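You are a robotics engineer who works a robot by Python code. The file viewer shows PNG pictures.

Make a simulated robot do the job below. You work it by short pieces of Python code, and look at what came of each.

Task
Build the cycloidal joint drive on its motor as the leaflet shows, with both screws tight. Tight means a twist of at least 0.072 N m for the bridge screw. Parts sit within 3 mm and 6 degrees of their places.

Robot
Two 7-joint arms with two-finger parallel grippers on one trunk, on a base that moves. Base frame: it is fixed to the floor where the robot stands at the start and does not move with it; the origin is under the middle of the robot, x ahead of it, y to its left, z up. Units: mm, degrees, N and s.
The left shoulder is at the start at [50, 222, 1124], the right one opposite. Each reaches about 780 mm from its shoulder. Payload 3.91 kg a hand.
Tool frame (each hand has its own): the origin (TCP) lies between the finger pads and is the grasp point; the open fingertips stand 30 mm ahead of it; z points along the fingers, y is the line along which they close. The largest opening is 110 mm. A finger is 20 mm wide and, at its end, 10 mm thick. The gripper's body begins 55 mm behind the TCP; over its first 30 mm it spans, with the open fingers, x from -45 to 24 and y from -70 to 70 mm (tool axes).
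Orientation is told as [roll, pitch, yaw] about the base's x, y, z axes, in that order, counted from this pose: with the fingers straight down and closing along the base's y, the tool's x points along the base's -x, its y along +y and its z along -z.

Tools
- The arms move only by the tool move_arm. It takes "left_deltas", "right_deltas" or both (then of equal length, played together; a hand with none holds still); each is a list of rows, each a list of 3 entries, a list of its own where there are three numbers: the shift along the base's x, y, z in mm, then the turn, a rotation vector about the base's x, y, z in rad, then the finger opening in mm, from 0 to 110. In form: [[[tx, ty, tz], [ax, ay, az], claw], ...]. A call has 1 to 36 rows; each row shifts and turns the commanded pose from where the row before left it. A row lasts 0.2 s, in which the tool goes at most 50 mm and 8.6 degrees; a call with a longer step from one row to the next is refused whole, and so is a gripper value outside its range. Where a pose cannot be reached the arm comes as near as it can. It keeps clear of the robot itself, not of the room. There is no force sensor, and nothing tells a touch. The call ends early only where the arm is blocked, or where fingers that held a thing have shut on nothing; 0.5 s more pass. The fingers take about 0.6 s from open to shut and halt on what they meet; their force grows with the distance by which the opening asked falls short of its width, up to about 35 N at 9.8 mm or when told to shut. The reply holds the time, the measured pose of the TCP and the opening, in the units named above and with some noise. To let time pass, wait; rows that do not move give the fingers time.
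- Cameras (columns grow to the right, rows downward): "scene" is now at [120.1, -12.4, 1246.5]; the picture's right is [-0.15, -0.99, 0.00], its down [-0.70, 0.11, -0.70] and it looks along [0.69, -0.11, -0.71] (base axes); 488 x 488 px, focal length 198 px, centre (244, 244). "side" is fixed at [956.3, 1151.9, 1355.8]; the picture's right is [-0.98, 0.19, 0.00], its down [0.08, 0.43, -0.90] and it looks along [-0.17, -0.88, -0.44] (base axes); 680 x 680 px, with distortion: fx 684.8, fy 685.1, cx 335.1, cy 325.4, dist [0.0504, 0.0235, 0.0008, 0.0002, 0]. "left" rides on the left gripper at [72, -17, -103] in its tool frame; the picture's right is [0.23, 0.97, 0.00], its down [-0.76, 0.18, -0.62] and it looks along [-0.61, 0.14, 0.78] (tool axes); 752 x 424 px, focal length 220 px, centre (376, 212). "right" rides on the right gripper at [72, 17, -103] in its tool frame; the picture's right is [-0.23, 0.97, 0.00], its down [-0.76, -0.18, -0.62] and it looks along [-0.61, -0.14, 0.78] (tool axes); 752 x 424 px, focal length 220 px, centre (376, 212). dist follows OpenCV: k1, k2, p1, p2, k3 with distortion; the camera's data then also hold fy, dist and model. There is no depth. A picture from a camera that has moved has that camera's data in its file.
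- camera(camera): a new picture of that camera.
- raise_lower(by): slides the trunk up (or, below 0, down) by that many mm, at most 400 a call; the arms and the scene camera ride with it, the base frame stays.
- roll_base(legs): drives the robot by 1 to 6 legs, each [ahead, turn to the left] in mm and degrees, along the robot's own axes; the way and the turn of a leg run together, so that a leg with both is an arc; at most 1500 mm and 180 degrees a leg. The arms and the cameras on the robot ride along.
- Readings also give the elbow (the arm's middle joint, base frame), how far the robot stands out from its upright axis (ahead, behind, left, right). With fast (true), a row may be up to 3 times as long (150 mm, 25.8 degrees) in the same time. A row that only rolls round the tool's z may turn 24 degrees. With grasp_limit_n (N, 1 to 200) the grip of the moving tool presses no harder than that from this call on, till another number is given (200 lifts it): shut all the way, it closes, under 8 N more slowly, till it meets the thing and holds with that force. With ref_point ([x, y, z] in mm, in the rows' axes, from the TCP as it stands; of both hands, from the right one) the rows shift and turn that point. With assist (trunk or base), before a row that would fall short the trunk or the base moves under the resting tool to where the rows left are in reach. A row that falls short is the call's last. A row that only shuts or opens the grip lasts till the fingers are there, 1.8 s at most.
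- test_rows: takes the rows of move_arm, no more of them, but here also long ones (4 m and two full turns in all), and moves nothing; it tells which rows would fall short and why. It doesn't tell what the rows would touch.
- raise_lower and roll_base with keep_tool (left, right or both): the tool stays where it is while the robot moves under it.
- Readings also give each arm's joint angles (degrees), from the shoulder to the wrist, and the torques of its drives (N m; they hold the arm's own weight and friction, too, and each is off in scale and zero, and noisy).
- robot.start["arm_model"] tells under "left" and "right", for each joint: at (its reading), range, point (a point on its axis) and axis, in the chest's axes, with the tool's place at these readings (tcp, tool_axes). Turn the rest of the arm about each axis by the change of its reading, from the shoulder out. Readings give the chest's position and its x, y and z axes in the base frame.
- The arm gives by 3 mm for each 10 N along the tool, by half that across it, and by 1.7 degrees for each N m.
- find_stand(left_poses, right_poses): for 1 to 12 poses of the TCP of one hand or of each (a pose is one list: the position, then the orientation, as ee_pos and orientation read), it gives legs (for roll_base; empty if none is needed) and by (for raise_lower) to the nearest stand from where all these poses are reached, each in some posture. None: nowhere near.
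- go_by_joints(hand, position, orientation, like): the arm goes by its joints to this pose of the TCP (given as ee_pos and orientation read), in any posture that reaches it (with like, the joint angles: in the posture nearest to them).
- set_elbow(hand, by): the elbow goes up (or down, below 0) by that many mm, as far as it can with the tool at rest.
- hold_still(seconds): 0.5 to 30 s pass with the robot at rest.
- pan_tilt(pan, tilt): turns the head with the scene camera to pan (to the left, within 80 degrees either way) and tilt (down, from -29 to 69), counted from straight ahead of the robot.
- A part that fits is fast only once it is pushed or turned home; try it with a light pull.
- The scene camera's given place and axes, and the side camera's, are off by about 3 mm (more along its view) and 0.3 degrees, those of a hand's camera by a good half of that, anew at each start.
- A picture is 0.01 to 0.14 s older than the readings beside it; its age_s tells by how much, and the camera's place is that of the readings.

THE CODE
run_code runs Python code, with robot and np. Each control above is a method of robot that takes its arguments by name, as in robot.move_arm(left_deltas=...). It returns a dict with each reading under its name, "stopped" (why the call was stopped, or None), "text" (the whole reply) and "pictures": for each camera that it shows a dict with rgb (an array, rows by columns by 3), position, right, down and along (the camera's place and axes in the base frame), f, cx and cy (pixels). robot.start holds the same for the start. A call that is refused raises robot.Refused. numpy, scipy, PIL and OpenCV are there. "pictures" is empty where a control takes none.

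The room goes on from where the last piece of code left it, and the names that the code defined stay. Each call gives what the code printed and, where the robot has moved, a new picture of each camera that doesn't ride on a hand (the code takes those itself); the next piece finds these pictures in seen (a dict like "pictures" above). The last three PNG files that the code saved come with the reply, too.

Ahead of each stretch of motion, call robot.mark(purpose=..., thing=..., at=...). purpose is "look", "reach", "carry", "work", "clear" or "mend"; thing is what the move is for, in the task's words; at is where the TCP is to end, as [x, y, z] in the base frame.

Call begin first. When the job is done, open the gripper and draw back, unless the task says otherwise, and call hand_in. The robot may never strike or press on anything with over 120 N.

Request:
begin()

```text
The code runs in /workdir/runs/start0.
time_s: 0.0
left_ee_pos: [454.8, 98.6, 1156.2]
left_orientation: [0.0, 0.0, 0.0]
left_gripper_width: 110.0
left_joint angles: [113.9, 23.4, -82.6, 78.8, -70.7, 110.1, -119.6]
left_joint torques: [13.6, 1.08, 5.67, -2.48, 0.15, -0.1, -0.17]
left_elbow: [303.6, 321.8, 1237.8]
right_ee_pos: [346.1, -207.2, 1142.0]
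right_orientation: [0.0, 0.1, 0.0]
right_gripper_width: 110.2
right_joint angles: [110.2, 50.9, -71.9, 111.8, -63.4, 115.2, -110.9]
right_joint torques: [8.61, -1.51, 3.71, -1.54, 0.06, -0.12, 0.07]
right_elbow: [237.6, -441.2, 1198.1]
trunk travel left (down, up): [-366.0, 116.0]
robot x, y, heading: [0.8, -0.1, -0.0]
stands out: [501.0, 293.0, 388.0, 508.0]
chest position: [-1.3, -0.6, 1124.1]
chest axes: [[1.0, 0.0, 0.0], [0.0, 1.0, 0.0], [0.0, 0.0, 1.0]]
head pan, tilt: [-8.8, 45.3]
at 0 s; pictures: scene, side
```

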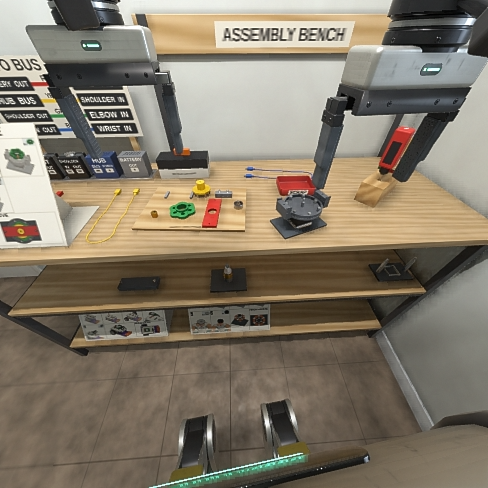

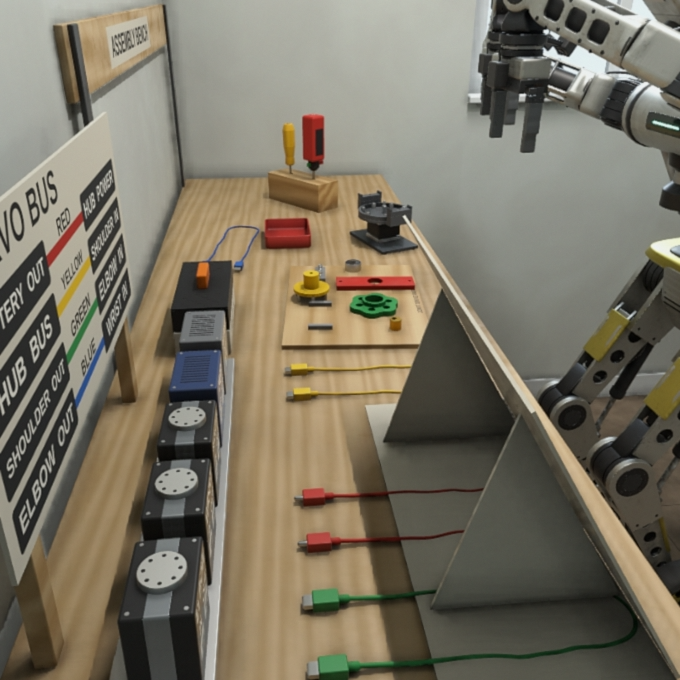

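```python
from PIL import Image
import cv2, json
def save(p,name,scale=1,crop=None):
    im=Image.fromarray(p['rgb'] if isinstance(p,dict) else p)
    if crop: im=im.crop(crop)
    if scale!=1: im=im.resize((int(im.width*scale),int(im.height*scale)),Image.LANCZOS)
    im.save(name)
print(robot.start.keys())
print(robot.start['arm_model'])
S0=robot.start['pictures']
print({k:v for k,v in S0['scene'].items() if k!='rgb'})
print({k:v for k,v in S0['side'].items() if k!='rgb'})
robot.mark(purpose='look',thing='leaflet',at=[454.8,98.6,1156.2])
r=robot.pan_tilt(pan=42,tilt=32)
print(r['text'])
p=robot.camera(camera='scene')['pictures']['scene']
save(p,'a.png',2)
L0=robot.camera(camera='left')['pictures']['left'];R0=robot.camera(camera='right')['pictures']['right']
save(L0,'b.png',2);save(R0,'c.png',2)
```

```text
dict_keys(['stopped', 'text', 'time_s', 'left_ee_pos', 'left_orientation', 'left_gripper_width', 'left_joint angles', 'left_joint torques', 'left_elbow', 'right_ee_pos', 'right_orientation', 'right_gripper_width', 'right_joint angles', 'right_joint torques', 'right_elbow', 'trunk travel left (down, up)', 'robot x, y, heading', 'stands out', 'chest position', 'chest axes', 'head pan, tilt', 'pictures', 'arm_model'])
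{'left': {'at': [113.91, 23.38, -82.59, 78.78, -70.66, 110.13, -119.65], 'range': [[-66.0, 170.0], [-23.0, 147.0], [-147.0, 147.0], [2.0, 144.0], [-164.0, 164.0], [-115.0, 115.0], [-172.0, 172.0]], 'point': [[50.0, 157.8, 0.0], [50.0, 222.2, 0.0], [124.9, 257.7, 33.2], [305.9, 322.1, 116.2], [364.0, 258.3, 154.2], [455.0, 98.5, 221.7], [455.0, 98.5, 166.7]], 'axis': [[0.0, -1.0, 0.0], [-0.4052, 0.0, 0.9142], [-0.8392, -0.3968, -0.372], [0.4486, -0.1184, -0.8858], [-0.4648, 0.8157, -0.3444], [0.8688, 0.4951, 0.0], [-0.0001, 0.0003, 1.0]], 'slides': [False, False, False, False, False, False, False], 'tcp': [455.0, 98.5, 31.7], 'tool_axes': [[-1.0, -0.0006, -0.0001], [-0.0006, 1.0, -0.0003], [0.0001, -0.0003, -1.0]]}, 'right': {'at': [110.25, 50.86, -71.93, 111.83, -63.37, 115.16, -110.88], 'range': [[-66.0, 170.0], [-23.0, 147.0], [-147.0, 147.0], [2.0, 144.0], [-164.0, 164.0], [-115.0, 115.0], [-172.0, 172.0]], 'point': [[50.0, -157.8, 0.0], [50.0, -222.2, 0.0], [102.9, -291.5, 19.5], [237.9, -441.0, 75.9], [283.0, -373.1, 123.3], [346.1, -207.5, 206.7], [346.2, -207.5, 151.7]], 'axis': [[0.0, -1.0, 0.0], [0.3461, 0.0, -0.9382], [0.5923, -0.7756, 0.2185], [-0.5547, -0.1958, 0.8087], [0.3223, 0.8455, 0.4258], [-0.9343, 0.3564, -0.0003], [0.0005, 0.0005, -1.0]], 'slides': [False, False, False, False, False, False, False], 'tcp': [346.2, -207.4, 16.7], 'tool_axes': [[-1.0, 0.0, -0.0005], [0.0, 1.0, 0.0005], [0.0005, 0.0005, -1.0]]}}
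{'position': array([ 120.1,  -12.4, 1246.5]), 'right': array([-0.1526, -0.9883,  0.    ]), 'down': array([-0.7029,  0.1085, -0.703 ]), 'along': array([ 0.6948, -0.1072, -0.7112]), 'f': 197.7, 'cx': 244.0, 'cy': 244.0, 'age_s': 0.031}
{'position': array([ 956.3, 1151.9, 1355.8]), 'right': array([-0.9813,  0.1926,  0.    ]), 'down': array([ 0.0847,  0.4315, -0.8981]), 'along': array([-0.173 , -0.8813, -0.4398]), 'f': 684.8, 'cx': 335.1, 'cy': 325.4, 'fy': 685.1, 'dist': array([0.0504, 0.0235, 0.0008, 0.0002, 0.    ]), 'model': 'radial', 'age_s': 0.085}
time_s: 1.6
left_ee_pos: [454.8, 98.6, 1156.2]
left_orientation: [0.0, 0.0, 0.0]
left_gripper_width: 110.0
left_joint angles: [113.9, 23.4, -82.6, 78.8, -70.7, 110.1, -119.6]
left_joint torques: [13.71, 1.17, 5.61, -2.44, 0.15, -0.12, -0.19]
left_elbow: [303.6, 321.8, 1237.8]
right_ee_pos: [346.1, -207.2, 1142.0]
right_orientation: [0.0, 0.1, 0.0]
right_gripper_width: 110.2
right_joint angles: [110.2, 50.9, -71.9, 111.8, -63.4, 115.2, -110.9]
right_joint torques: [8.67, -1.54, 3.58, -1.42, 0.06, -0.11, 0.1]
right_elbow: [237.6, -441.2, 1198.1]
trunk travel left (down, up): [-366.0, 116.0]
robot x, y, heading: [0.8, -0.1, -0.0]
stands out: [501.0, 293.0, 388.0, 508.0]
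chest position: [-1.3, -0.6, 1124.1]
chest axes: [[1.0, 0.0, 0.0], [0.0, 1.0, 0.0], [0.0, 0.0, 1.0]]
head pan, tilt: [42.0, 32.0]
at 2 s; pictures: scene, side, a.png, b.png, c.png
```

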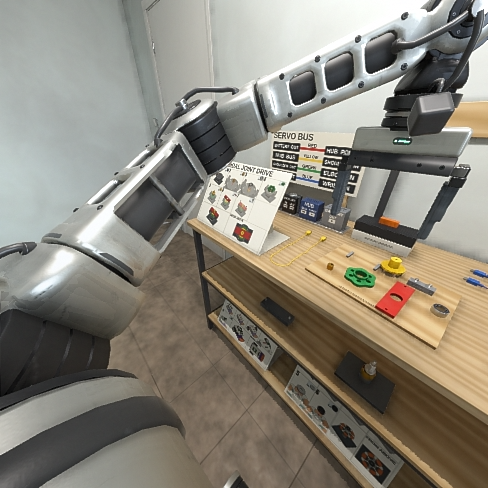

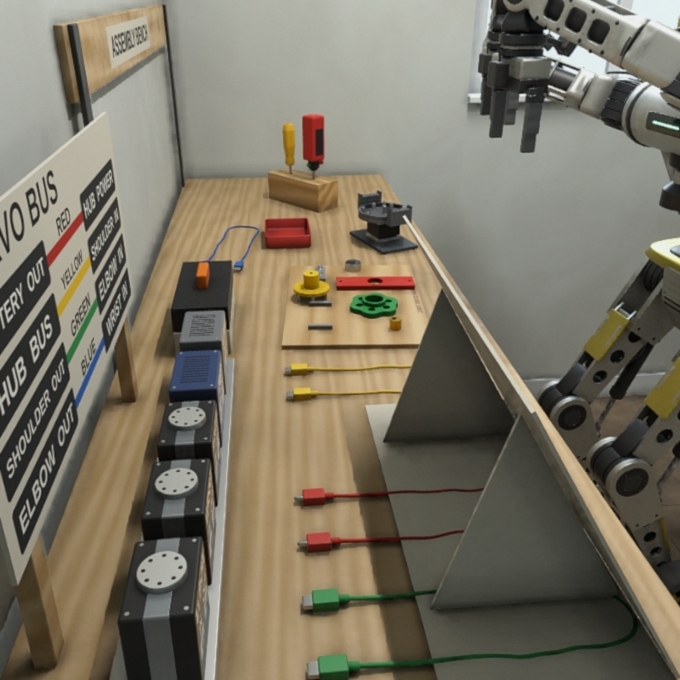

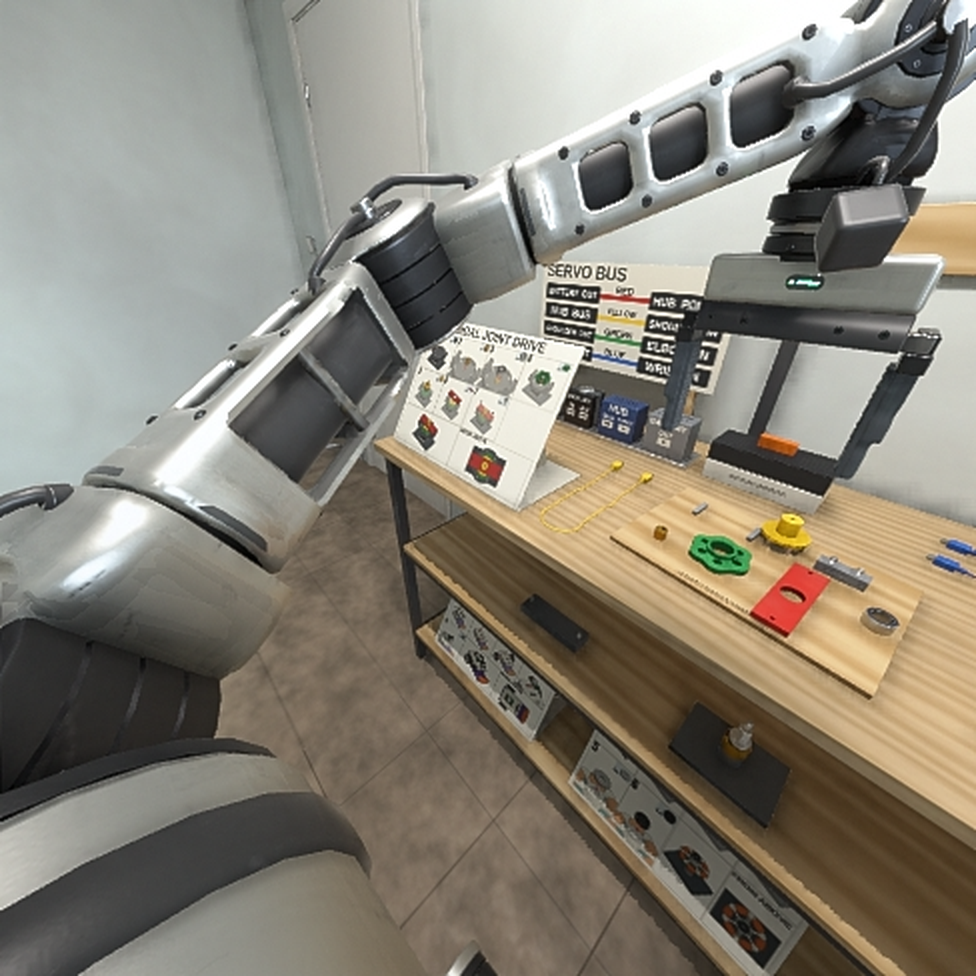

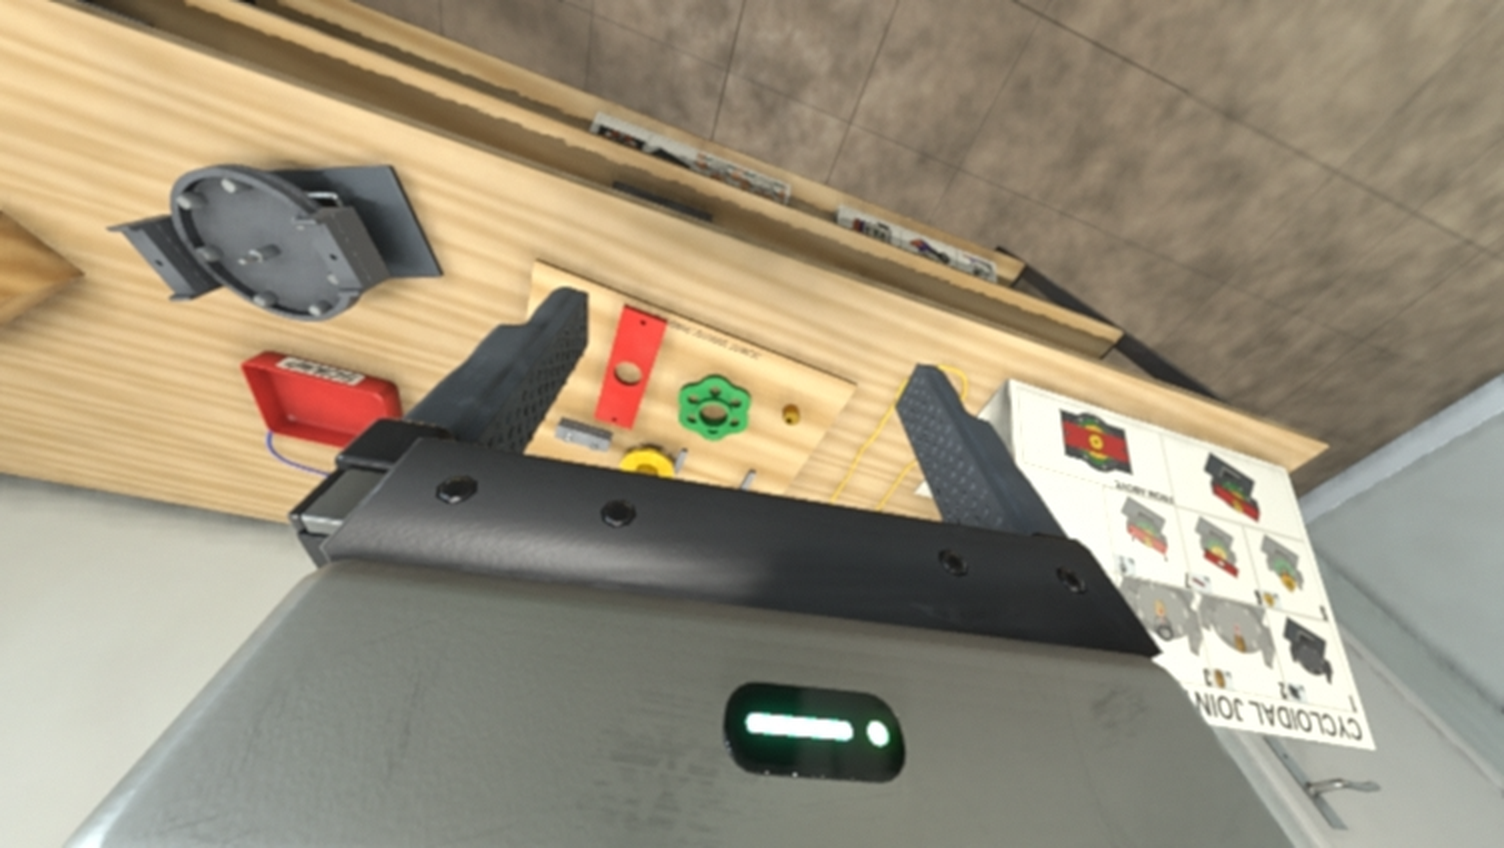

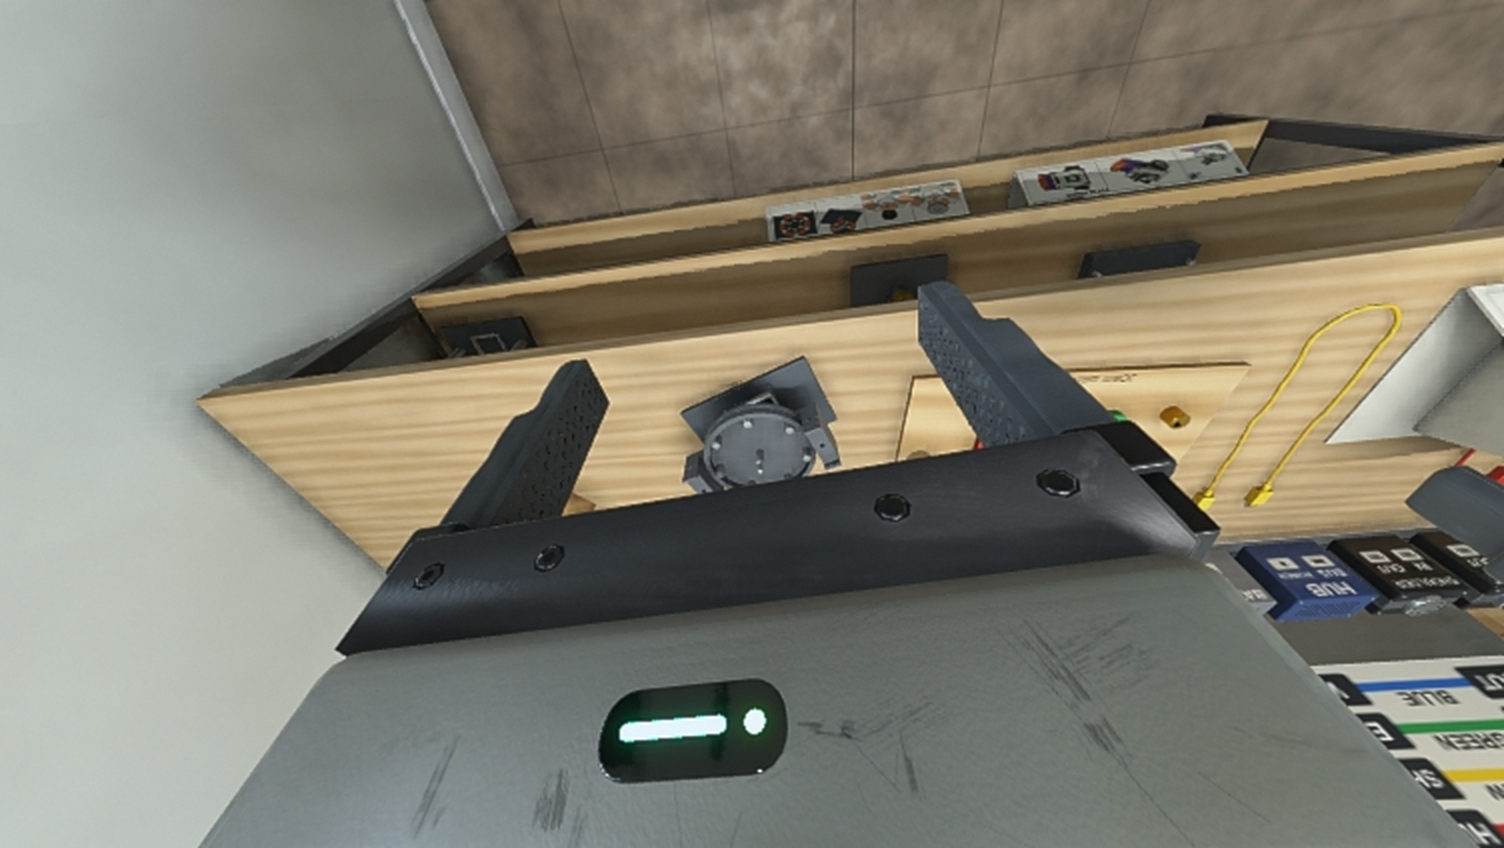

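```python
from scipy.spatial.transform import Rotation as Rot
from scipy.optimize import least_squares
np.set_printoptions(precision=2,suppress=True,linewidth=150)
P1=p
def camR(p): 
    M=np.array([p['right'],p['down'],p['along']]).T
    u,s,vt=np.linalg.svd(M); return u@vt
def ray(p,uv):
    u,v=uv
    if 'dist' in p and p['dist'] is not None:
        K=np.array([[p['f'],0,p['cx']],[0,p.get('fy',p['f']),p['cy']],[0,0,1]])
        x,y=cv2.undistortPoints(np.array([[[u,v]]],float),K,np.array(p['dist']))[0,0]
    else:
        x=(u-p['cx'])/p['f'];y=(v-p['cy'])/p['f']
    d=camR(p)@np.array([x,y,1]);return np.array(p['position'],float),d/np.linalg.norm(d)
def proj(p,X):
    X=np.asarray(X,float); c=(X-np.array(p['position']))@camR(p)
    x=c[...,0]/c[...,2];y=c[...,1]/c[...,2]
    if 'dist' in p and p['dist'] is not None:
        k1,k2,p1,p2,k3=p['dist'];r2=x*x+y*y;g=1+k1*r2+k2*r2**2+k3*r2**3
        x,y=x*g+2*p1*x*y+p2*(r2+2*x*x),y*g+p1*(r2+2*y*y)+2*p2*x*y
    return np.stack([x*p['f']+p['cx'],y*p.get('fy',p['f'])+p['cy']],-1)
def onz(p,uv,z):
    o,d=ray(p,uv);return o+d*(z-o[2])/d[2]
def tri(*obs):
    A=np.zeros((3,3));b=np.zeros(3)
    for p,uv in obs:
        o,d=ray(p,uv);M=np.eye(3)-np.outer(d,d);A+=M;b+=M@o
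    X=np.linalg.solve(A,b)
    return X,[np.round(proj(p,X)-np.array(uv),1).tolist() for p,uv in obs]
sc=S0['scene'];sd=S0['side']
print('board near-left',tri((sc,(133,229)),(P1,(611/2,539/2)),(L0,(857/2,383/2)),(R0,(1249/2,364/2))))
print('board near-right',tri((sc,(245,230)),(P1,(873/2,694/2)),(L0,(537/2,261/2)),(R0,(913/2,377/2))))
print('leaflet top right',tri((sc,(32,124)),(P1,(586/2,345/2))))
print('leaflet bottom right',tri((sc,(67,246)),(P1,(518/2,508/2)),(L0,(1009/2,380/2))))
print('leaflet bottom left',tri((P1,(392/2,436/2)),(L0,(1286/2,468/2))))
save(L0['rgb'][::-1,::-1],'a.png',5,(50,40,260,250))
save(P1,'b.png',8,(185,150,305,265))
save(sd,'c.png',4,(250,100,450,360))
```

```text
board near-left (array([614.24, 249.15, 855.4 ]), [[-0.2, 0.3], [-0.5, -0.4], [-1.7, 0.1], [0.8, -0.1]])
board near-right (array([556.74, -82.25, 855.59]), [[-0.2, 0.7], [-1.3, 1.2], [-2.5, 0.2], [1.4, 1.6]])
leaflet top right (array([ 684.07,  375.6 , 1125.56]), [[-0.8, -2.0], [-0.4, 1.3]])
leaflet bottom right (array([569.32, 407.93, 860.66]), [[0.3, -1.6], [-0.7, 0.9], [0.2, -0.1]])
leaflet bottom left (array([607.7 , 824.88, 861.78]), [[0.2, 0.4], [1.0, 0.6]])
at 2 s; pictures: a.png, b.png, c.png
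```

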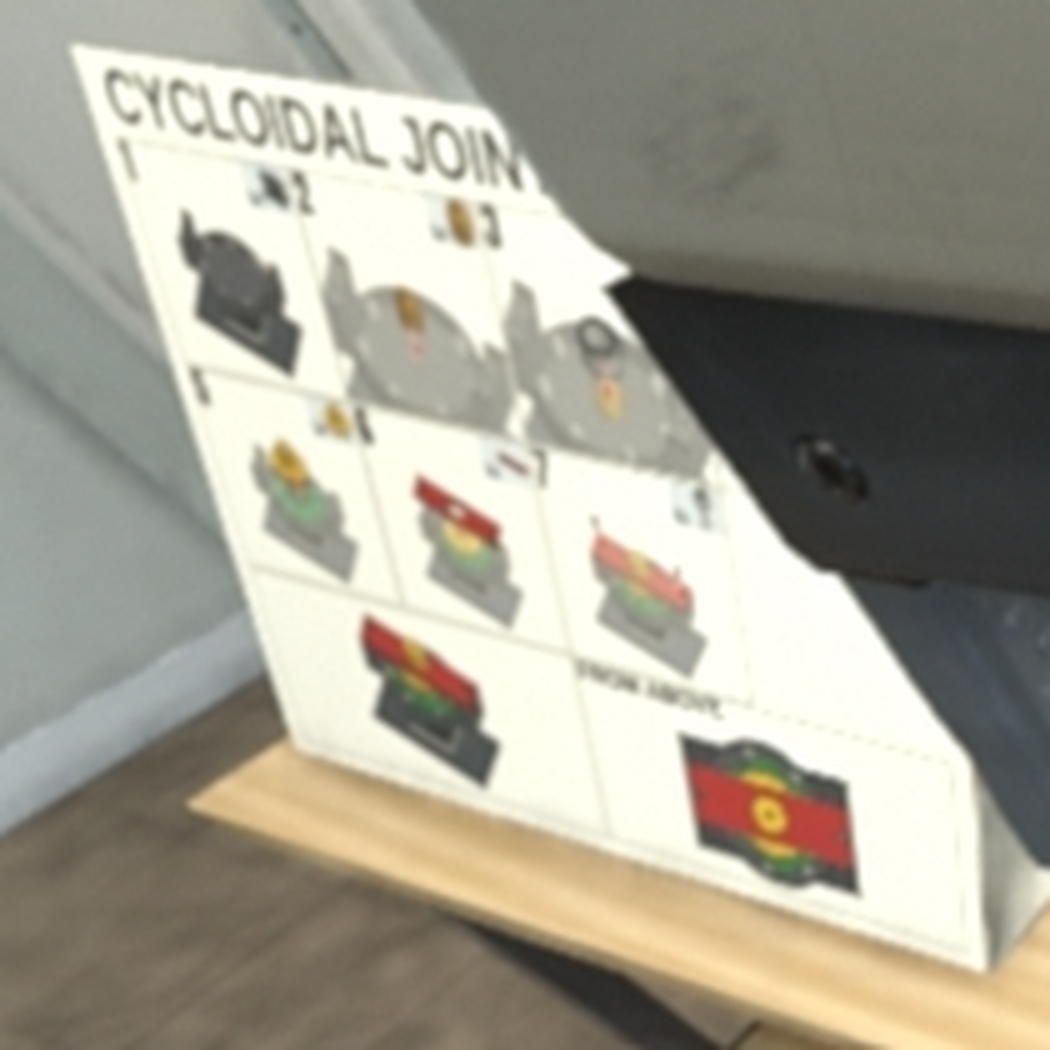

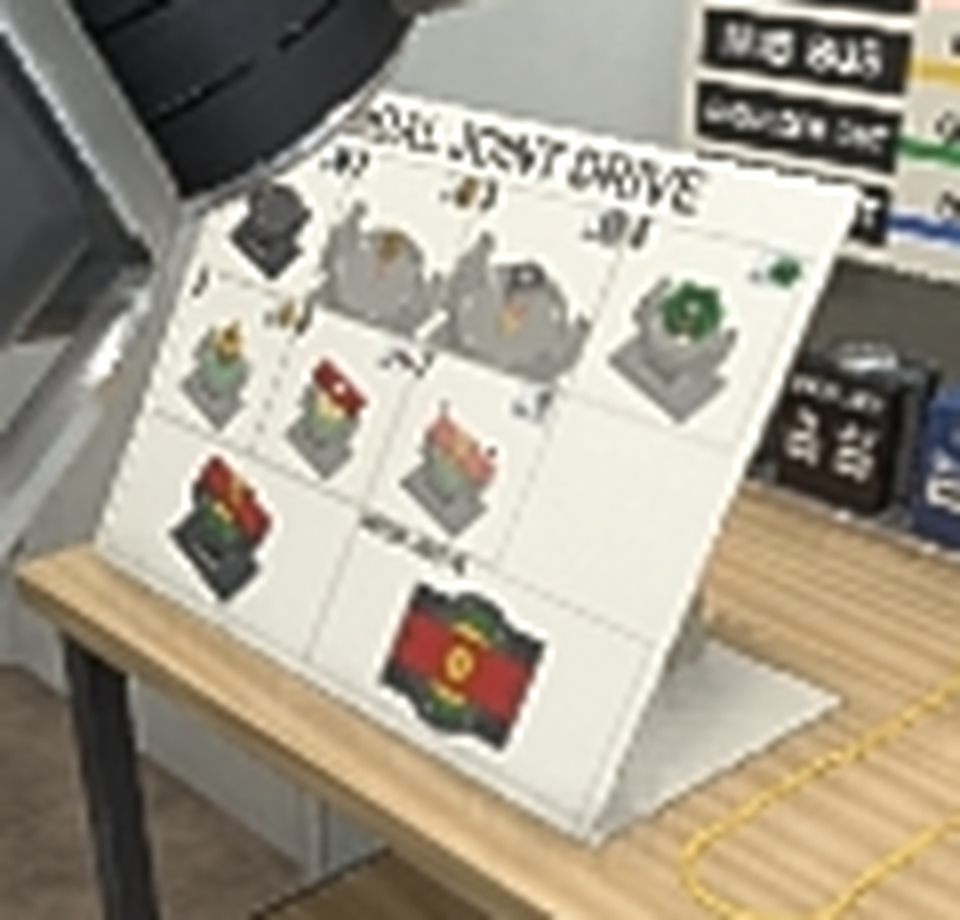

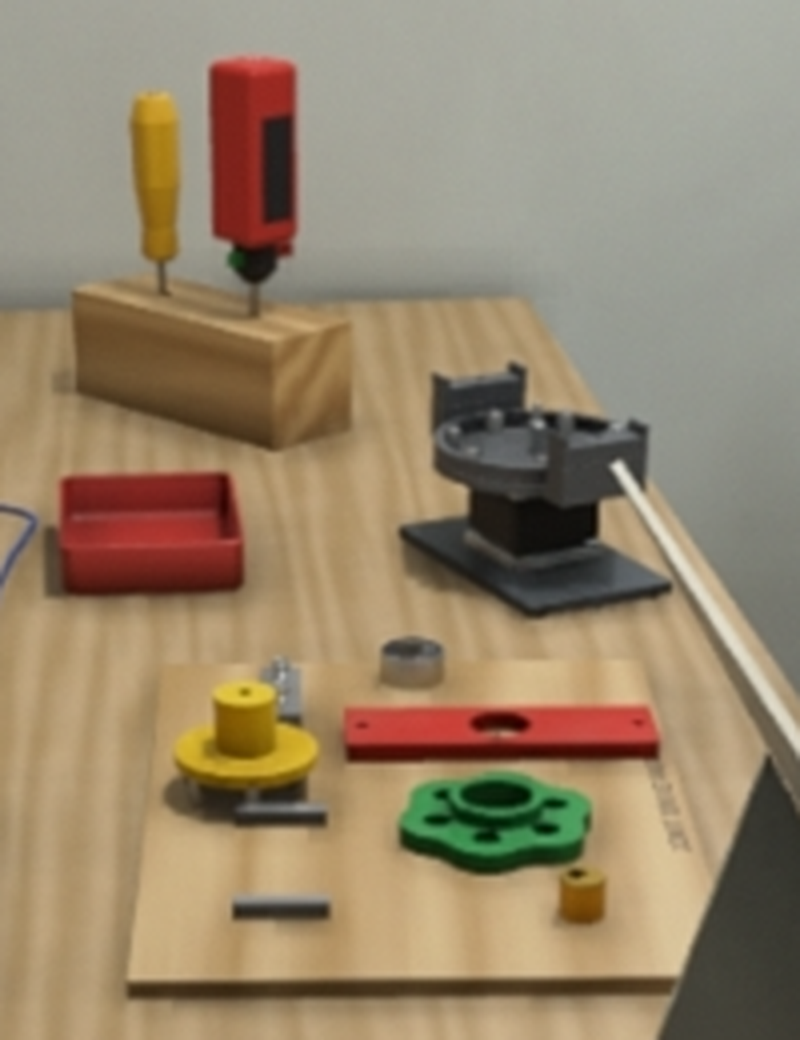

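```python
def sdp(x,y): return (250+x/4,100+y/4)
save(sc,'a.png',5,(125,110,430,260))
for n,obs in dict(
 cam=[(sd,sdp(583,878)),(P1,(660/2,529/2)),(L0,(792/2,417/2))],
 bearing=[(sd,sdp(412,648)),(P1,(880/2,615/2))],
 disc=[(sd,sdp(497,795)),(P1,(720/2,547/2)),(L0,(713/2,412/2))],
 out=[(sd,sdp(245,692)),(P1,(791/2,519/2))],
 bridge=[(sd,sdp(500,723)),(P1,(793/2,594/2)),(L0,(627/2,373/2))],
 shaft=[(sd,sdp(538,412)),(L0,(243/2,261/2)),(R0,(759/2,472/2))],
 ).items(): print(n,tri(*obs))
for uv in [(0,262),(240,251),(487,241)]: print(onz(sc,uv,848))
print('corner',onz(R0,(197/2,400/2),848))
print('wheel',onz(sc,(198,415),100),onz(sc,(277,400),100))
print('low shelf',tri((sc,(378,326)),(R0,(507/2,234/2))))
print('mid shelf',tri((sc,(424,289)),(R0,(412/2,297/2))))
```

```text
cam (array([664.38, 190.82, 875.07]), [[2.0, 1.1], [0.1, 0.2], [-0.8, 1.5]])
bearing (array([678.19, -79.07, 875.31]), [[0.3, 0.6], [0.5, -0.3]])
disc (array([678.57, 105.33, 875.71]), [[2.0, 1.1], [0.3, 0.6], [-0.5, 2.1]])
out (array([780.41,  41.36, 906.96]), [[0.4, 0.7], [0.4, -0.3]])
bridge (array([653.27,   7.7 , 867.94]), [[1.4, 1.0], [-0.5, 0.2], [-1.3, 1.6]])
shaft (array([ 569.92, -253.73,  938.07]), [[0.5, 0.7], [-1.3, 1.0], [0.1, -0.1]])
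[541.16 564.59 848.  ]
[484.43 -57.55 848.  ]
[ 414.71 -765.33  848.  ]
corner [ 408.17 -849.49  848.  ]
wheel [226.4  175.81 100.  ] [ 223.97 -181.38  100.  ]
low shelf (array([ 431.13, -792.08,  189.2 ]), [[1.9, 0.7], [2.1, 0.8]])
mid shelf (array([ 421.77, -769.55,  578.56]), [[1.3, 0.3], [1.5, 0.4]])
at 2 s; pictures: a.png
```

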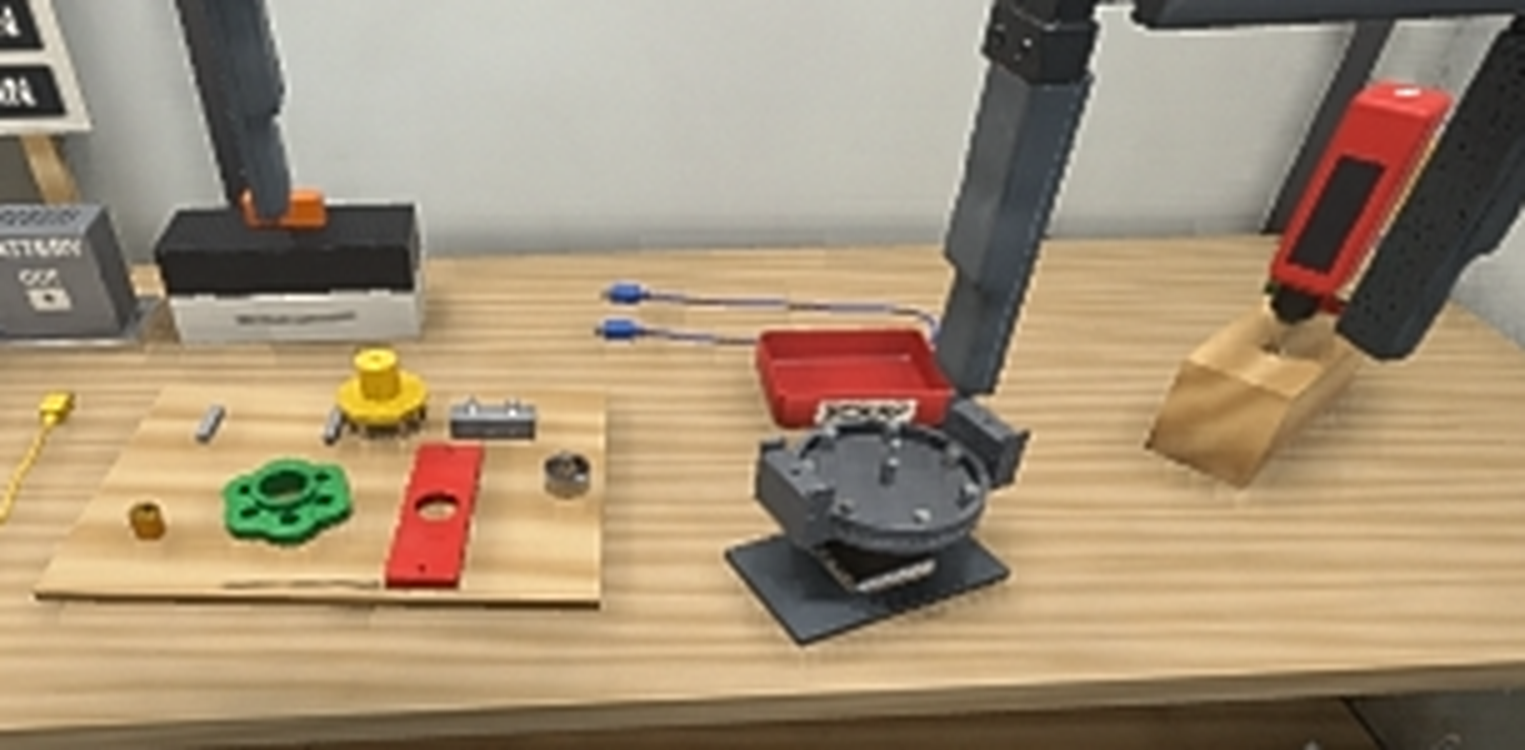

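```python
print(tri((sc,(277,401)),(sd,(540,405))),tri((sc,(198,416)),(sd,(592,463))))
def scp(x,y): return (125+x/5,110+y/5)
print('driver top',tri((sc,scp(1407,93)),(sd,sdp(255,60))))
print('driver hole',tri((sc,scp(1270,350)),(sd,sdp(254,316))))
print('screws',tri((sc,scp(473,405)),(sd,sdp(280,672)),(P1,(833/2,559/2))),tri((sc,scp(513,405)),(sd,sdp(280,660)),(P1,(857/2,569/2))))
print('pin1',tri((sc,scp(210,422)),(sd,sdp(281,907))),'pin2',tri((sc,scp(334,425)),(sd,sdp(281,813))))
for lp,rp in [([[780,41,900,0,0,0],[664,190,890,0,0,0],[570,-253,950,0,0,0]],[[690,-530,1030,0,0,0],[570,-253,1050,0,0,0],[760,-20,1000,0,0,0]])]:
    print(robot.find_stand(left_poses=lp,right_poses=rp)['text'])
```

```text
(array([ 194.51, -132.51,  450.88]), [[0.7, -2.1], [2.4, 0.9]]) (array([197.48, 111.21, 463.18]), [[1.7, -3.4], [4.4, 1.0]])
driver top (array([ 672.37, -566.2 , 1077.19]), [[0.1, -0.1], [0.0, 0.1]])
driver hole (array([ 675.  , -566.7 ,  919.41]), [[0.1, -0.3], [0.1, 0.3]])
screws (array([751.09, -23.16, 884.93]), [[0.1, -1.1], [1.7, 3.0], [1.1, -0.4]]) (array([747.95, -50.14, 883.1 ]), [[-0.1, -0.7], [0.9, 1.6], [0.9, 0.1]])
pin1 (array([787.23, 166.84, 863.62]), [[0.0, -0.1], [0.2, 0.3]]) pin2 (array([770.94,  77.61, 863.76]), [[0.1, -0.4], [0.5, 0.7]])
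legs: None
by: None
at 2 s; pictures: scene, side
```

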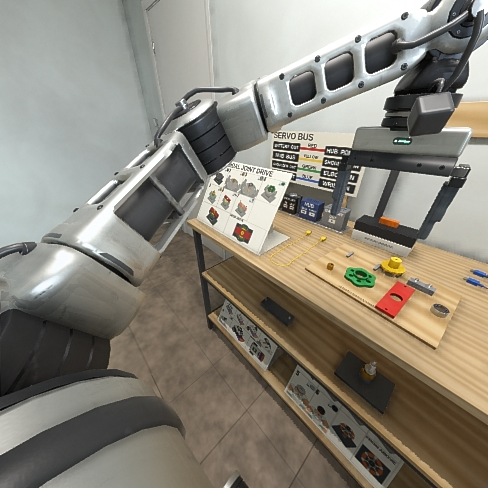

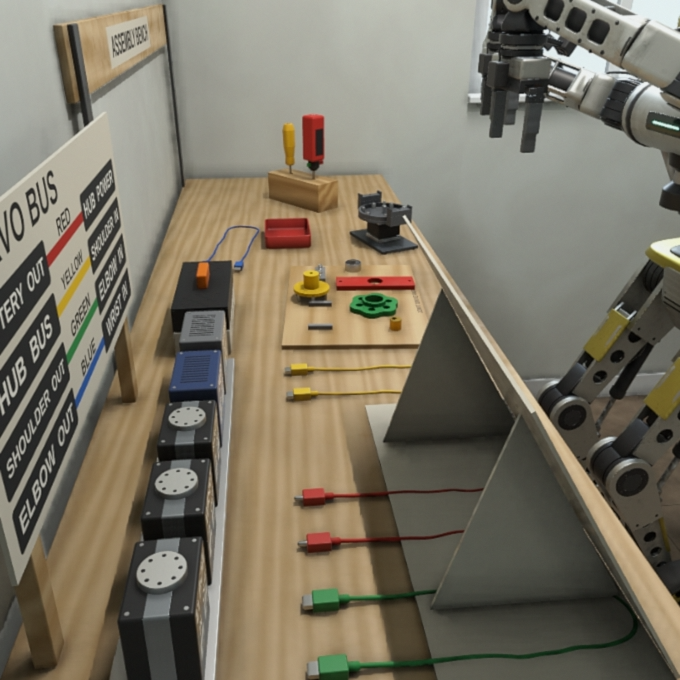

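```python
AM=robot.start['arm_model']
RD=np.diag([-1.,1,-1])
def ori2R(o): return Rot.from_euler('xyz',o,degrees=True).as_matrix()@RD
def R2ori(R): return Rot.from_matrix(R@RD).as_euler('xyz',degrees=True)
def fk(hand,q,full=False):
    m=AM[hand];R=np.eye(3);t=np.zeros(3);pts=[];axs=[]
    for i in range(7):
        a=np.array(m['axis'][i]);a=a/np.linalg.norm(a);pt=np.array(m['point'][i])
        pts.append(R@pt+t);axs.append(R@a)
        Ri=Rot.from_rotvec(a*np.radians(q[i]-m['at'][i])).as_matrix()
        t=t+R@(pt-Ri@pt);R=R@Ri
    P=R@np.array(m['tcp'])+t;RR=R@np.array(m['tool_axes']).T
    return (P,RR,np.array(pts),np.array(axs)) if full else (P,RR)
def ik(hand,pos,ori,base,q0=None):
    bx,by,bh,bz=base;Rb=Rot.from_euler('z',bh,degrees=True).as_matrix()
    P=Rb.T@(np.array(pos)-[bx,by,bz]);R=Rb.T@ori2R(ori)
    rg=np.array(AM[hand]['range']);mid=rg.mean(1);hw=(rg[:,1]-rg[:,0])/2
    def f(q):
        p,r=fk(hand,q);return np.r_[p-P,200*Rot.from_matrix(r@R.T).as_rotvec(),1.0*((q-mid)/hw)**4]
    q0=np.clip(AM[hand]['at'] if q0 is None else q0,rg[:,0]+1,rg[:,1]-1)
    s=least_squares(f,q0,bounds=(rg[:,0],rg[:,1]),max_nfev=60)
    return s.x,np.linalg.norm(s.fun[:6])
T=[('left',[780,41,905]),('left',[664,190,890]),('left',[678,-79,890]),('left',[570,-253,950]),('left',[570,-253,1020]),('right',[675,-566,1020]),('right',[675,-566,1110]),('right',[545,-185,1090]),('right',[595,-325,1120]),('right',[751,-23,1020]),('right',[751,-23,1100]),('right',[570,-253,950]),('right',[678,-79,890])]
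for base in [(230,0,0,1124),(230,-40,0,1180),(240,-40,-4,1200)]:
    print(base)
    for h,pp in T:
        q,e=ik(h,pp,[0,0,0],base);print(' ',h,pp,np.round(q),round(e,1))
```

```text
(230, 0, 0, 1124)
  left [780, 41, 905] [  91.    8.  -99.   58.  -84.   83. -131.] 0.0
  left [664, 190, 890] [  91.   46. -100.  105.  -91.   81. -121.] 0.0
  left [678, -79, 890] [  90.   -3.  -99.   71.  -87.   81. -107.] 0.0
  left [570, -253, 950] [ 93. -23. -90.  67. -88.  82. -90.] 38.3
  left [570, -253, 1020] [106. -23. -90.  65. -74.  83. -92.] 39.0
  right [675, -566, 1020] [ 117.   74. -109.   74.  -90.   95. -172.] 45.4
  right [675, -566, 1110] [ 124.   70. -105.   69.  -90.  107. -172.] 54.2
  right [545, -185, 1090] [ 131.   53. -102.  124.  -58.   94. -110.] 0.0
  right [595, -325, 1120] [ 136.   67. -109.  107.  -66.  107. -139.] 0.0
  right [751, -23, 1020] [ 108.    8. -103.   64.  -70.   89. -126.] 0.0
  right [751, -23, 1100] [ 117.    4. -105.   55.  -61.   95. -132.] 0.0
  right [570, -253, 950] [ 102.   68. -100.  128.  -86.   88. -120.] 0.0
  right [678, -79, 890] [  93.   26. -102.   95.  -89.   79. -111.] 0.0
(230, -40, 0, 1180)
  left [780, 41, 905] [  84.   14.  -98.   60.  -90.   79. -133.] 0.0
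  left [664, 190, 890] [  81.   51.  -97.  103.  -99.   77. -127.] 0.0
  left [678, -79, 890] [  83.    4. -100.   76.  -94.   78. -107.] 0.0
  left [570, -253, 950] [ 82. -23. -90.  66. -98.  88. -91.] 9.5
  left [570, -253, 1020] [ 96. -23. -90.  66. -84.  88. -91.] 9.4
  right [675, -566, 1020] [ 102.   74. -100.   78.  -90.   91. -172.] 22.6
  right [675, -566, 1110] [ 111.   71.  -96.   74.  -90.  104. -172.] 27.1
  right [545, -185, 1090] [ 121.   46. -101.  128.  -66.   86. -101.] 0.0
  right [595, -325, 1120] [ 126.   66. -106.  115.  -70.   99. -131.] 0.0
  right [751, -23, 1020] [  99.    2. -100.   59.  -77.   86. -124.] 0.0
  right [751, -23, 1100] [ 109.   -0. -102.   54.  -67.   92. -127.] 0.0
  right [570, -253, 950] [  90.   60.  -99.  128.  -95.   83. -112.] 0.0
  right [678, -79, 890] [  84.   18. -101.   88.  -95.   77. -109.] 0.0
(240, -40, -4, 1200)
  left [780, 41, 905] [  82.   22.  -98.   69.  -93.   77. -128.] 0.0
  left [664, 190, 890] [  76.   58.  -95.  108. -103.   76. -125.] 0.0
  left [678, -79, 890] [  81.   10. -101.   82.  -97.   77. -102.] 0.0
  left [570, -253, 950] [ 83. -21. -95.  67. -95.  85. -87.] 0.0
  left [570, -253, 1020] [ 97. -21. -95.  69. -82.  86. -87.] 0.0
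  right [675, -566, 1020] [  98.   69.  -99.   77.  -90.   88. -172.] 21.6
  right [675, -566, 1110] [ 105.   67.  -93.   75.  -90.  101. -172.] 25.4
  right [545, -185, 1090] [ 117.   42. -101.  128.  -69.   84. -101.] 0.0
  right [595, -325, 1120] [ 121.   62. -105.  116.  -72.   95. -131.] 0.0
  right [751, -23, 1020] [  96.   -4.  -99.   57.  -80.   86. -125.] 0.0
  right [751, -23, 1100] [ 106.   -5. -100.   53.  -70.   91. -128.] 0.0
  right [570, -253, 950] [  87.   55. -100.  126.  -99.   81. -112.] 0.0
  right [678, -79, 890] [  81.   13. -101.   85.  -98.   76. -111.] 0.0
at 2 s; pictures: none, as the robot has not moved
```

```python
robot.mark(purpose='reach',thing='cycloidal joint drive parts on the bench',at=[705,5,1156])
r=robot.roll_base(legs=[[127,-26],[127,22]])
print(r['text'])
ST=r
def cam(c):
    global ST
    r=robot.camera(camera=c)
    return r['pictures'][c]
L1=cam('left');R1=cam('right')
def flip(p): return p['rgb'][::-1,::-1]
save(flip(L1),'a.png',2);save(flip(R1),'b.png',2)
```

```text
time_s: 7.6
left_ee_pos: [668.9, -49.8, 1156.0]
left_orientation: [0.0, 0.0, -11.3]
left_gripper_width: 110.0
left_joint angles: [113.9, 23.4, -82.6, 78.8, -70.7, 110.2, -119.6]
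left_joint torques: [13.73, 1.16, 5.79, -2.54, 0.18, -0.11, -0.2]
left_elbow: [567.0, 198.2, 1239.0]
right_ee_pos: [501.0, -327.1, 1140.8]
right_orientation: [0.0, 0.0, -11.5]
right_gripper_width: 110.2
right_joint angles: [110.2, 50.9, -71.9, 111.9, -63.4, 115.2, -110.9]
right_joint torques: [8.53, -1.49, 3.65, -1.26, 0.06, -0.08, 0.01]
right_elbow: [348.9, -535.6, 1200.6]
trunk travel left (down, up): [-366.0, 116.0]
robot x, y, heading: [201.5, -55.0, -11.4]
stands out: [501.0, 293.0, 388.0, 509.0]
chest position: [202.8, -55.6, 1124.9]
chest axes: [[0.98, -0.1988, 0.0], [0.1988, 0.98, 0.0], [0.0, 0.0, 1.0]]
head pan, tilt: [42.0, 32.0]
stopped in leg 2: the robot was blocked (the scanner: something stands in the base's way); the commanded pose is now the measured one
at 8 s; pictures: scene, side, a.png, b.png
```

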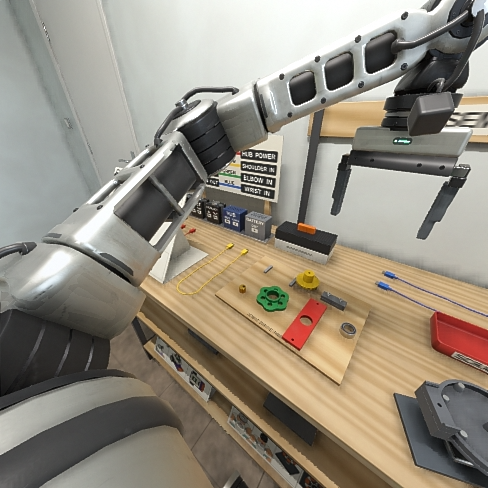

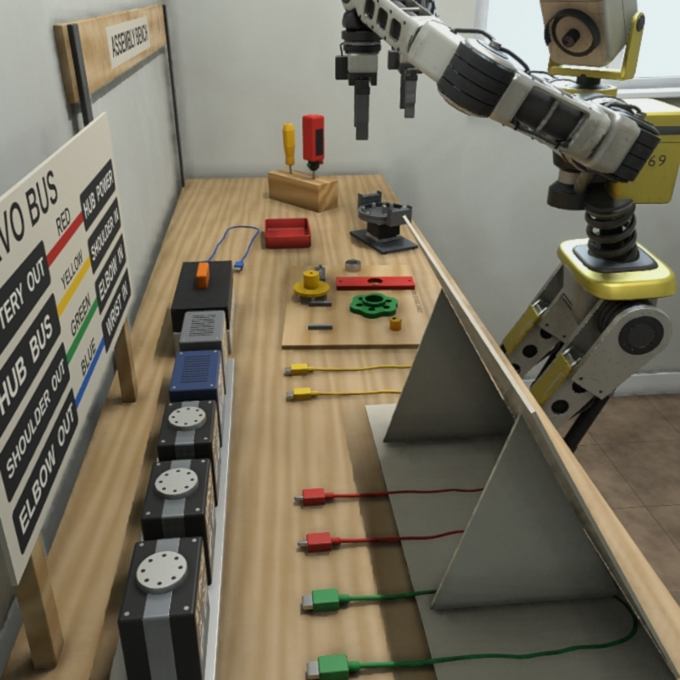

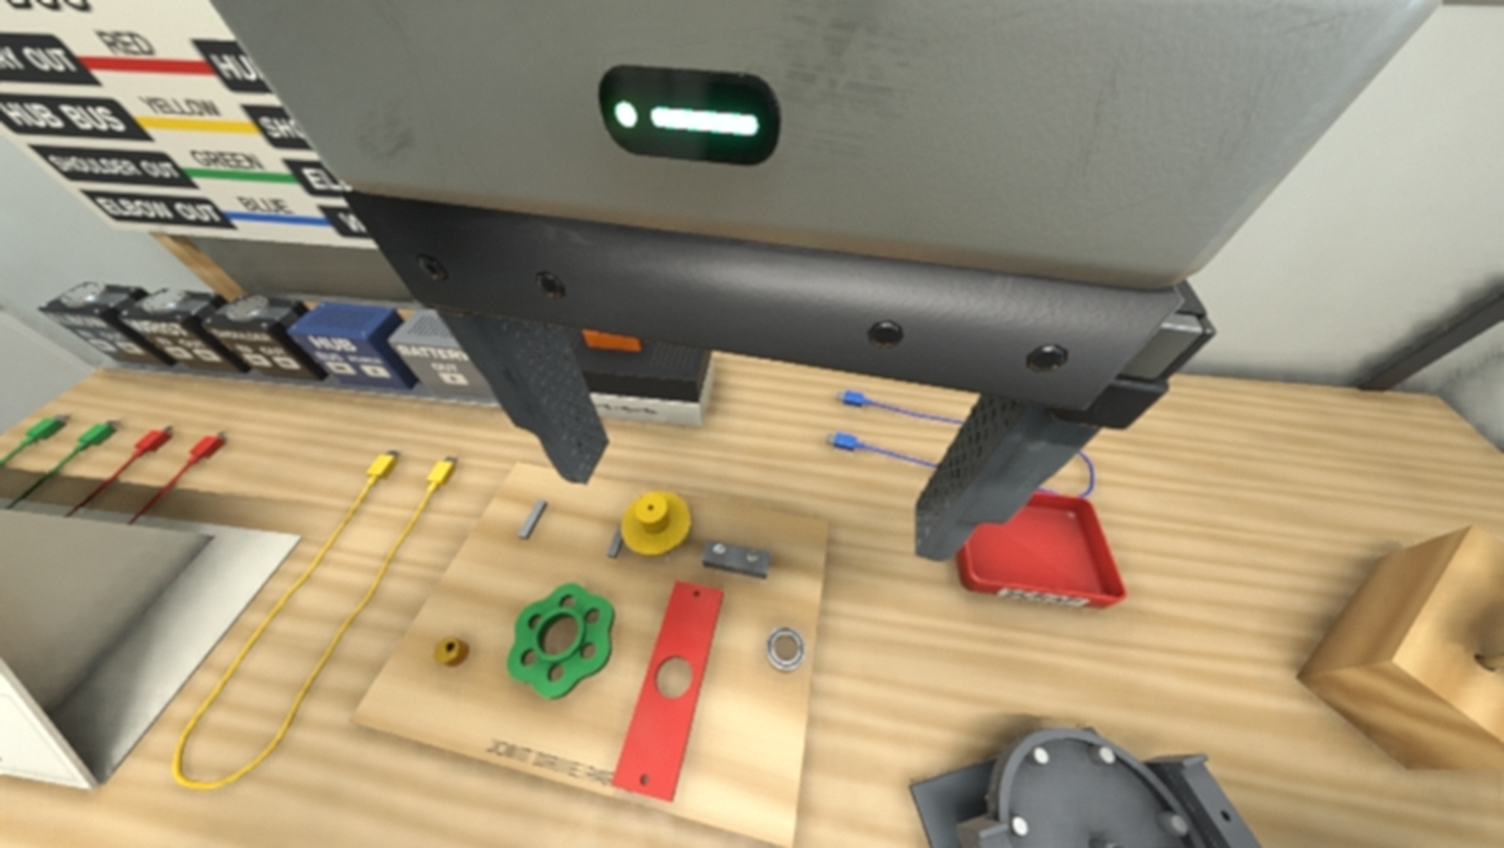

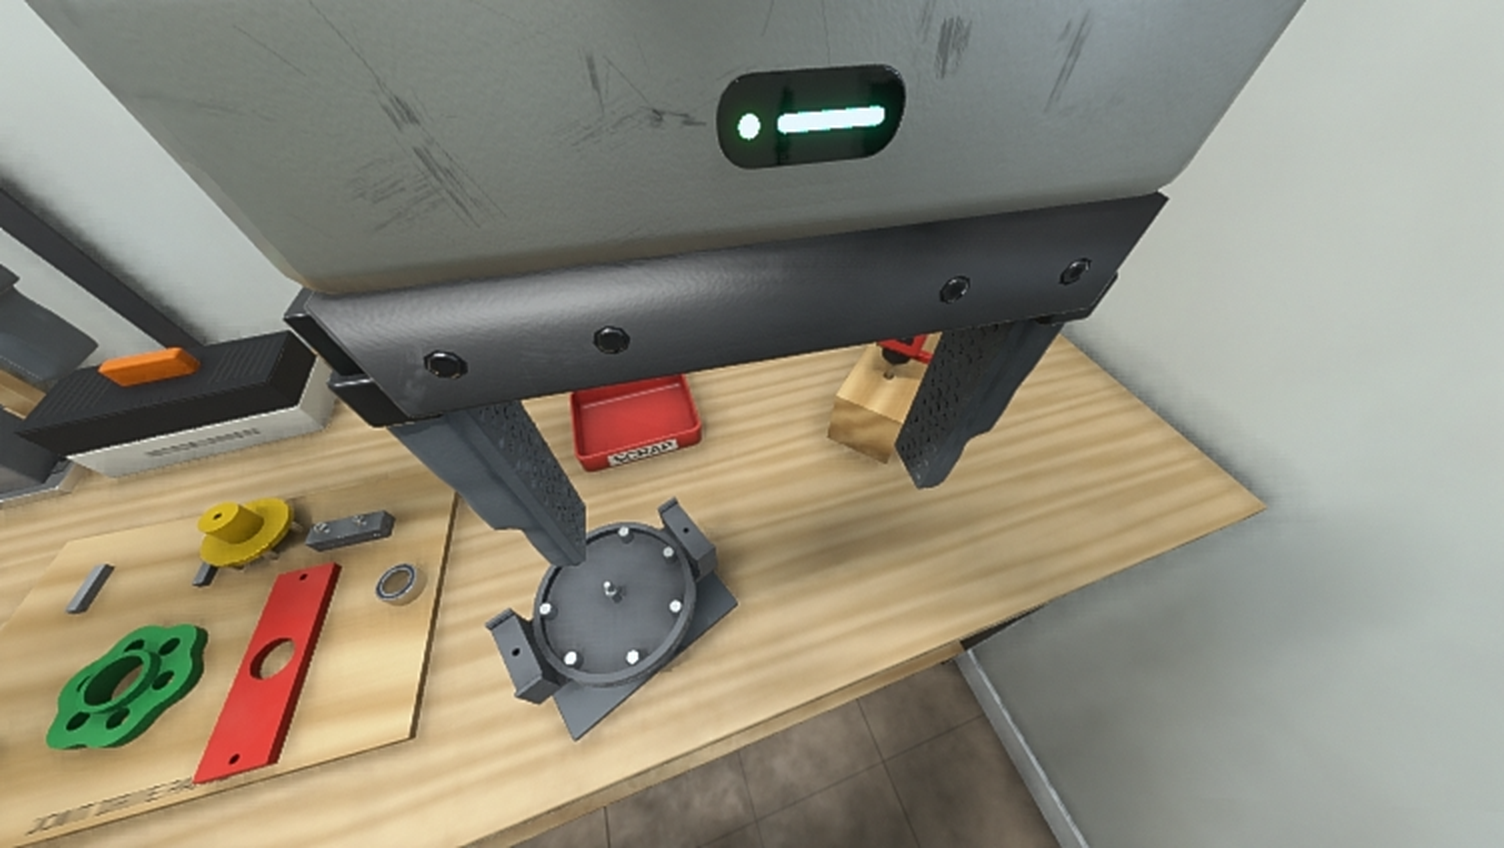

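```python
from scipy.interpolate import PchipInterpolator
from scipy.spatial.transform import Slerp
CMD={}
def sync(r,hands=('left','right')):
    for h in hands:
        g=CMD[h][2] if h in CMD else 110.
        CMD[h]=[np.array(r[h+'_ee_pos'],float),ori2R(r[h+'_orientation']),g]
sync(ST)
def plan(hand,wps,v=40,w=7.5,n=None,ease=True):
    """wps: list of (pos, ori or R or None, grip or None); smooth path through them"""
    P=[CMD[hand][0]];Rs=[CMD[hand][1]];G=[CMD[hand][2]]
    for p_,o,g in wps:
        P.append(P[-1] if p_ is None else np.array(p_,float))
        Rs.append(Rs[-1] if o is None else (np.array(o) if np.shape(o)==(3,3) else ori2R(o)))
        G.append(G[-1] if g is None else g)
    P=np.array(P);RR=Rot.from_matrix(np.array(Rs))
    d=[max(np.linalg.norm(P[i+1]-P[i])/v,np.degrees((RR[i+1]*RR[i].inv()).magnitude())/w,1e-3) for i in range(len(P)-1)]
    s=np.r_[0,np.cumsum(d)];fp=PchipInterpolator(s,P) ;fr=Slerp(s,RR)
    N=n or max(1,int(np.ceil(s[-1]+(1.5 if ease and s[-1]>1 else 0))))
    while True:
        wt=np.ones(N)
        if ease and N>=4: wt[0]=.5;wt[-1]=.3;wt[-2]=.7
        u=np.r_[0,np.cumsum(wt)]/wt.sum()*s[-1];u[-1]=s[-1]
        pp=fp(u);rr=fr(u);gg=np.interp(u,s,G)
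        dp=np.diff(pp,axis=0);dr=(rr[1:]*rr[:-1].inv()).as_rotvec()
        if np.linalg.norm(dp,axis=1).max()<=49.5 and np.degrees(np.linalg.norm(dr,axis=1)).max()<=8.5: break
        N+=1
    rows=[[dp[i].tolist(),dr[i].tolist(),float(gg[i+1])] for i in range(N)]
    return rows
def apply(hand,rows):
    for d,a,g in rows:
        CMD[hand]=[CMD[hand][0]+np.array(d),Rot.from_rotvec(a).as_matrix()@CMD[hand][1],g]
def show(r,hands):
    for h in hands:
        print(h,'pos',r[h+'_ee_pos'],'ori',r[h+'_orientation'],'w',r[h+'_gripper_width'],'| cmd',CMD[h][0],R2ori(CMD[h][1]))
        print('   q',r[h+'_joint angles'],'tq',r[h+'_joint torques'])
    if r['stopped']: print('STOPPED',r['stopped'])
def run(left=None,right=None,quiet=False,**kw):
    global ST
    if left and right:
        while len(left)<len(right): left=left+[[[0,0,0],[0,0,0],left[-1][2]]]
        while len(right)<len(left): right=right+[[[0,0,0],[0,0,0],right[-1][2]]]
    a={};hs=[]
    if left: a['left_deltas']=left;hs.append('left')
    if right: a['right_deltas']=right;hs.append('right')
    r=robot.move_arm(**a,**kw);ST=r
    if left: apply('left',left)
    if right: apply('right',right)
    if r['stopped']: print(r['text'].splitlines()[-1]);sync(r,hs)
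    if not quiet: show(r,hs)
    return r
def base(): 
    return (ST['chest position'][0],ST['chest position'][1],ST['robot x, y, heading'][2],ST['chest position'][2])
r=robot.pan_tilt(pan=5,tilt=45);ST=r
P2=cam('scene');save(P2,'a.png',3)
rows=plan('left',[([570,280,1160],[0,-20,5],None),([555,620,1099],[0,-45,8],None)])
print(len(rows),robot.test_rows(left_deltas=rows)['text'])
print(ik('left',[555,620,1099],[0,-45,8],base()))
```

```text
19 left hand would fall short: row 9, 10, 11, 12, 13, 14, 15, 16, 17, 18, 19 (row 9: joint 1, 6 at its end (1 is at the shoulder); short by 10.0 mm and 1.0 degrees; another posture of the arm reaches the last pose; with assist the robot looks for a place from which the rows are in reach)
(array([  77.83,  128.97,  -68.79,   97.51,  -90.  ,   54.08, -172.  ]), np.float64(66.87367244050357))
at 9 s; pictures: scene, side, a.png
```

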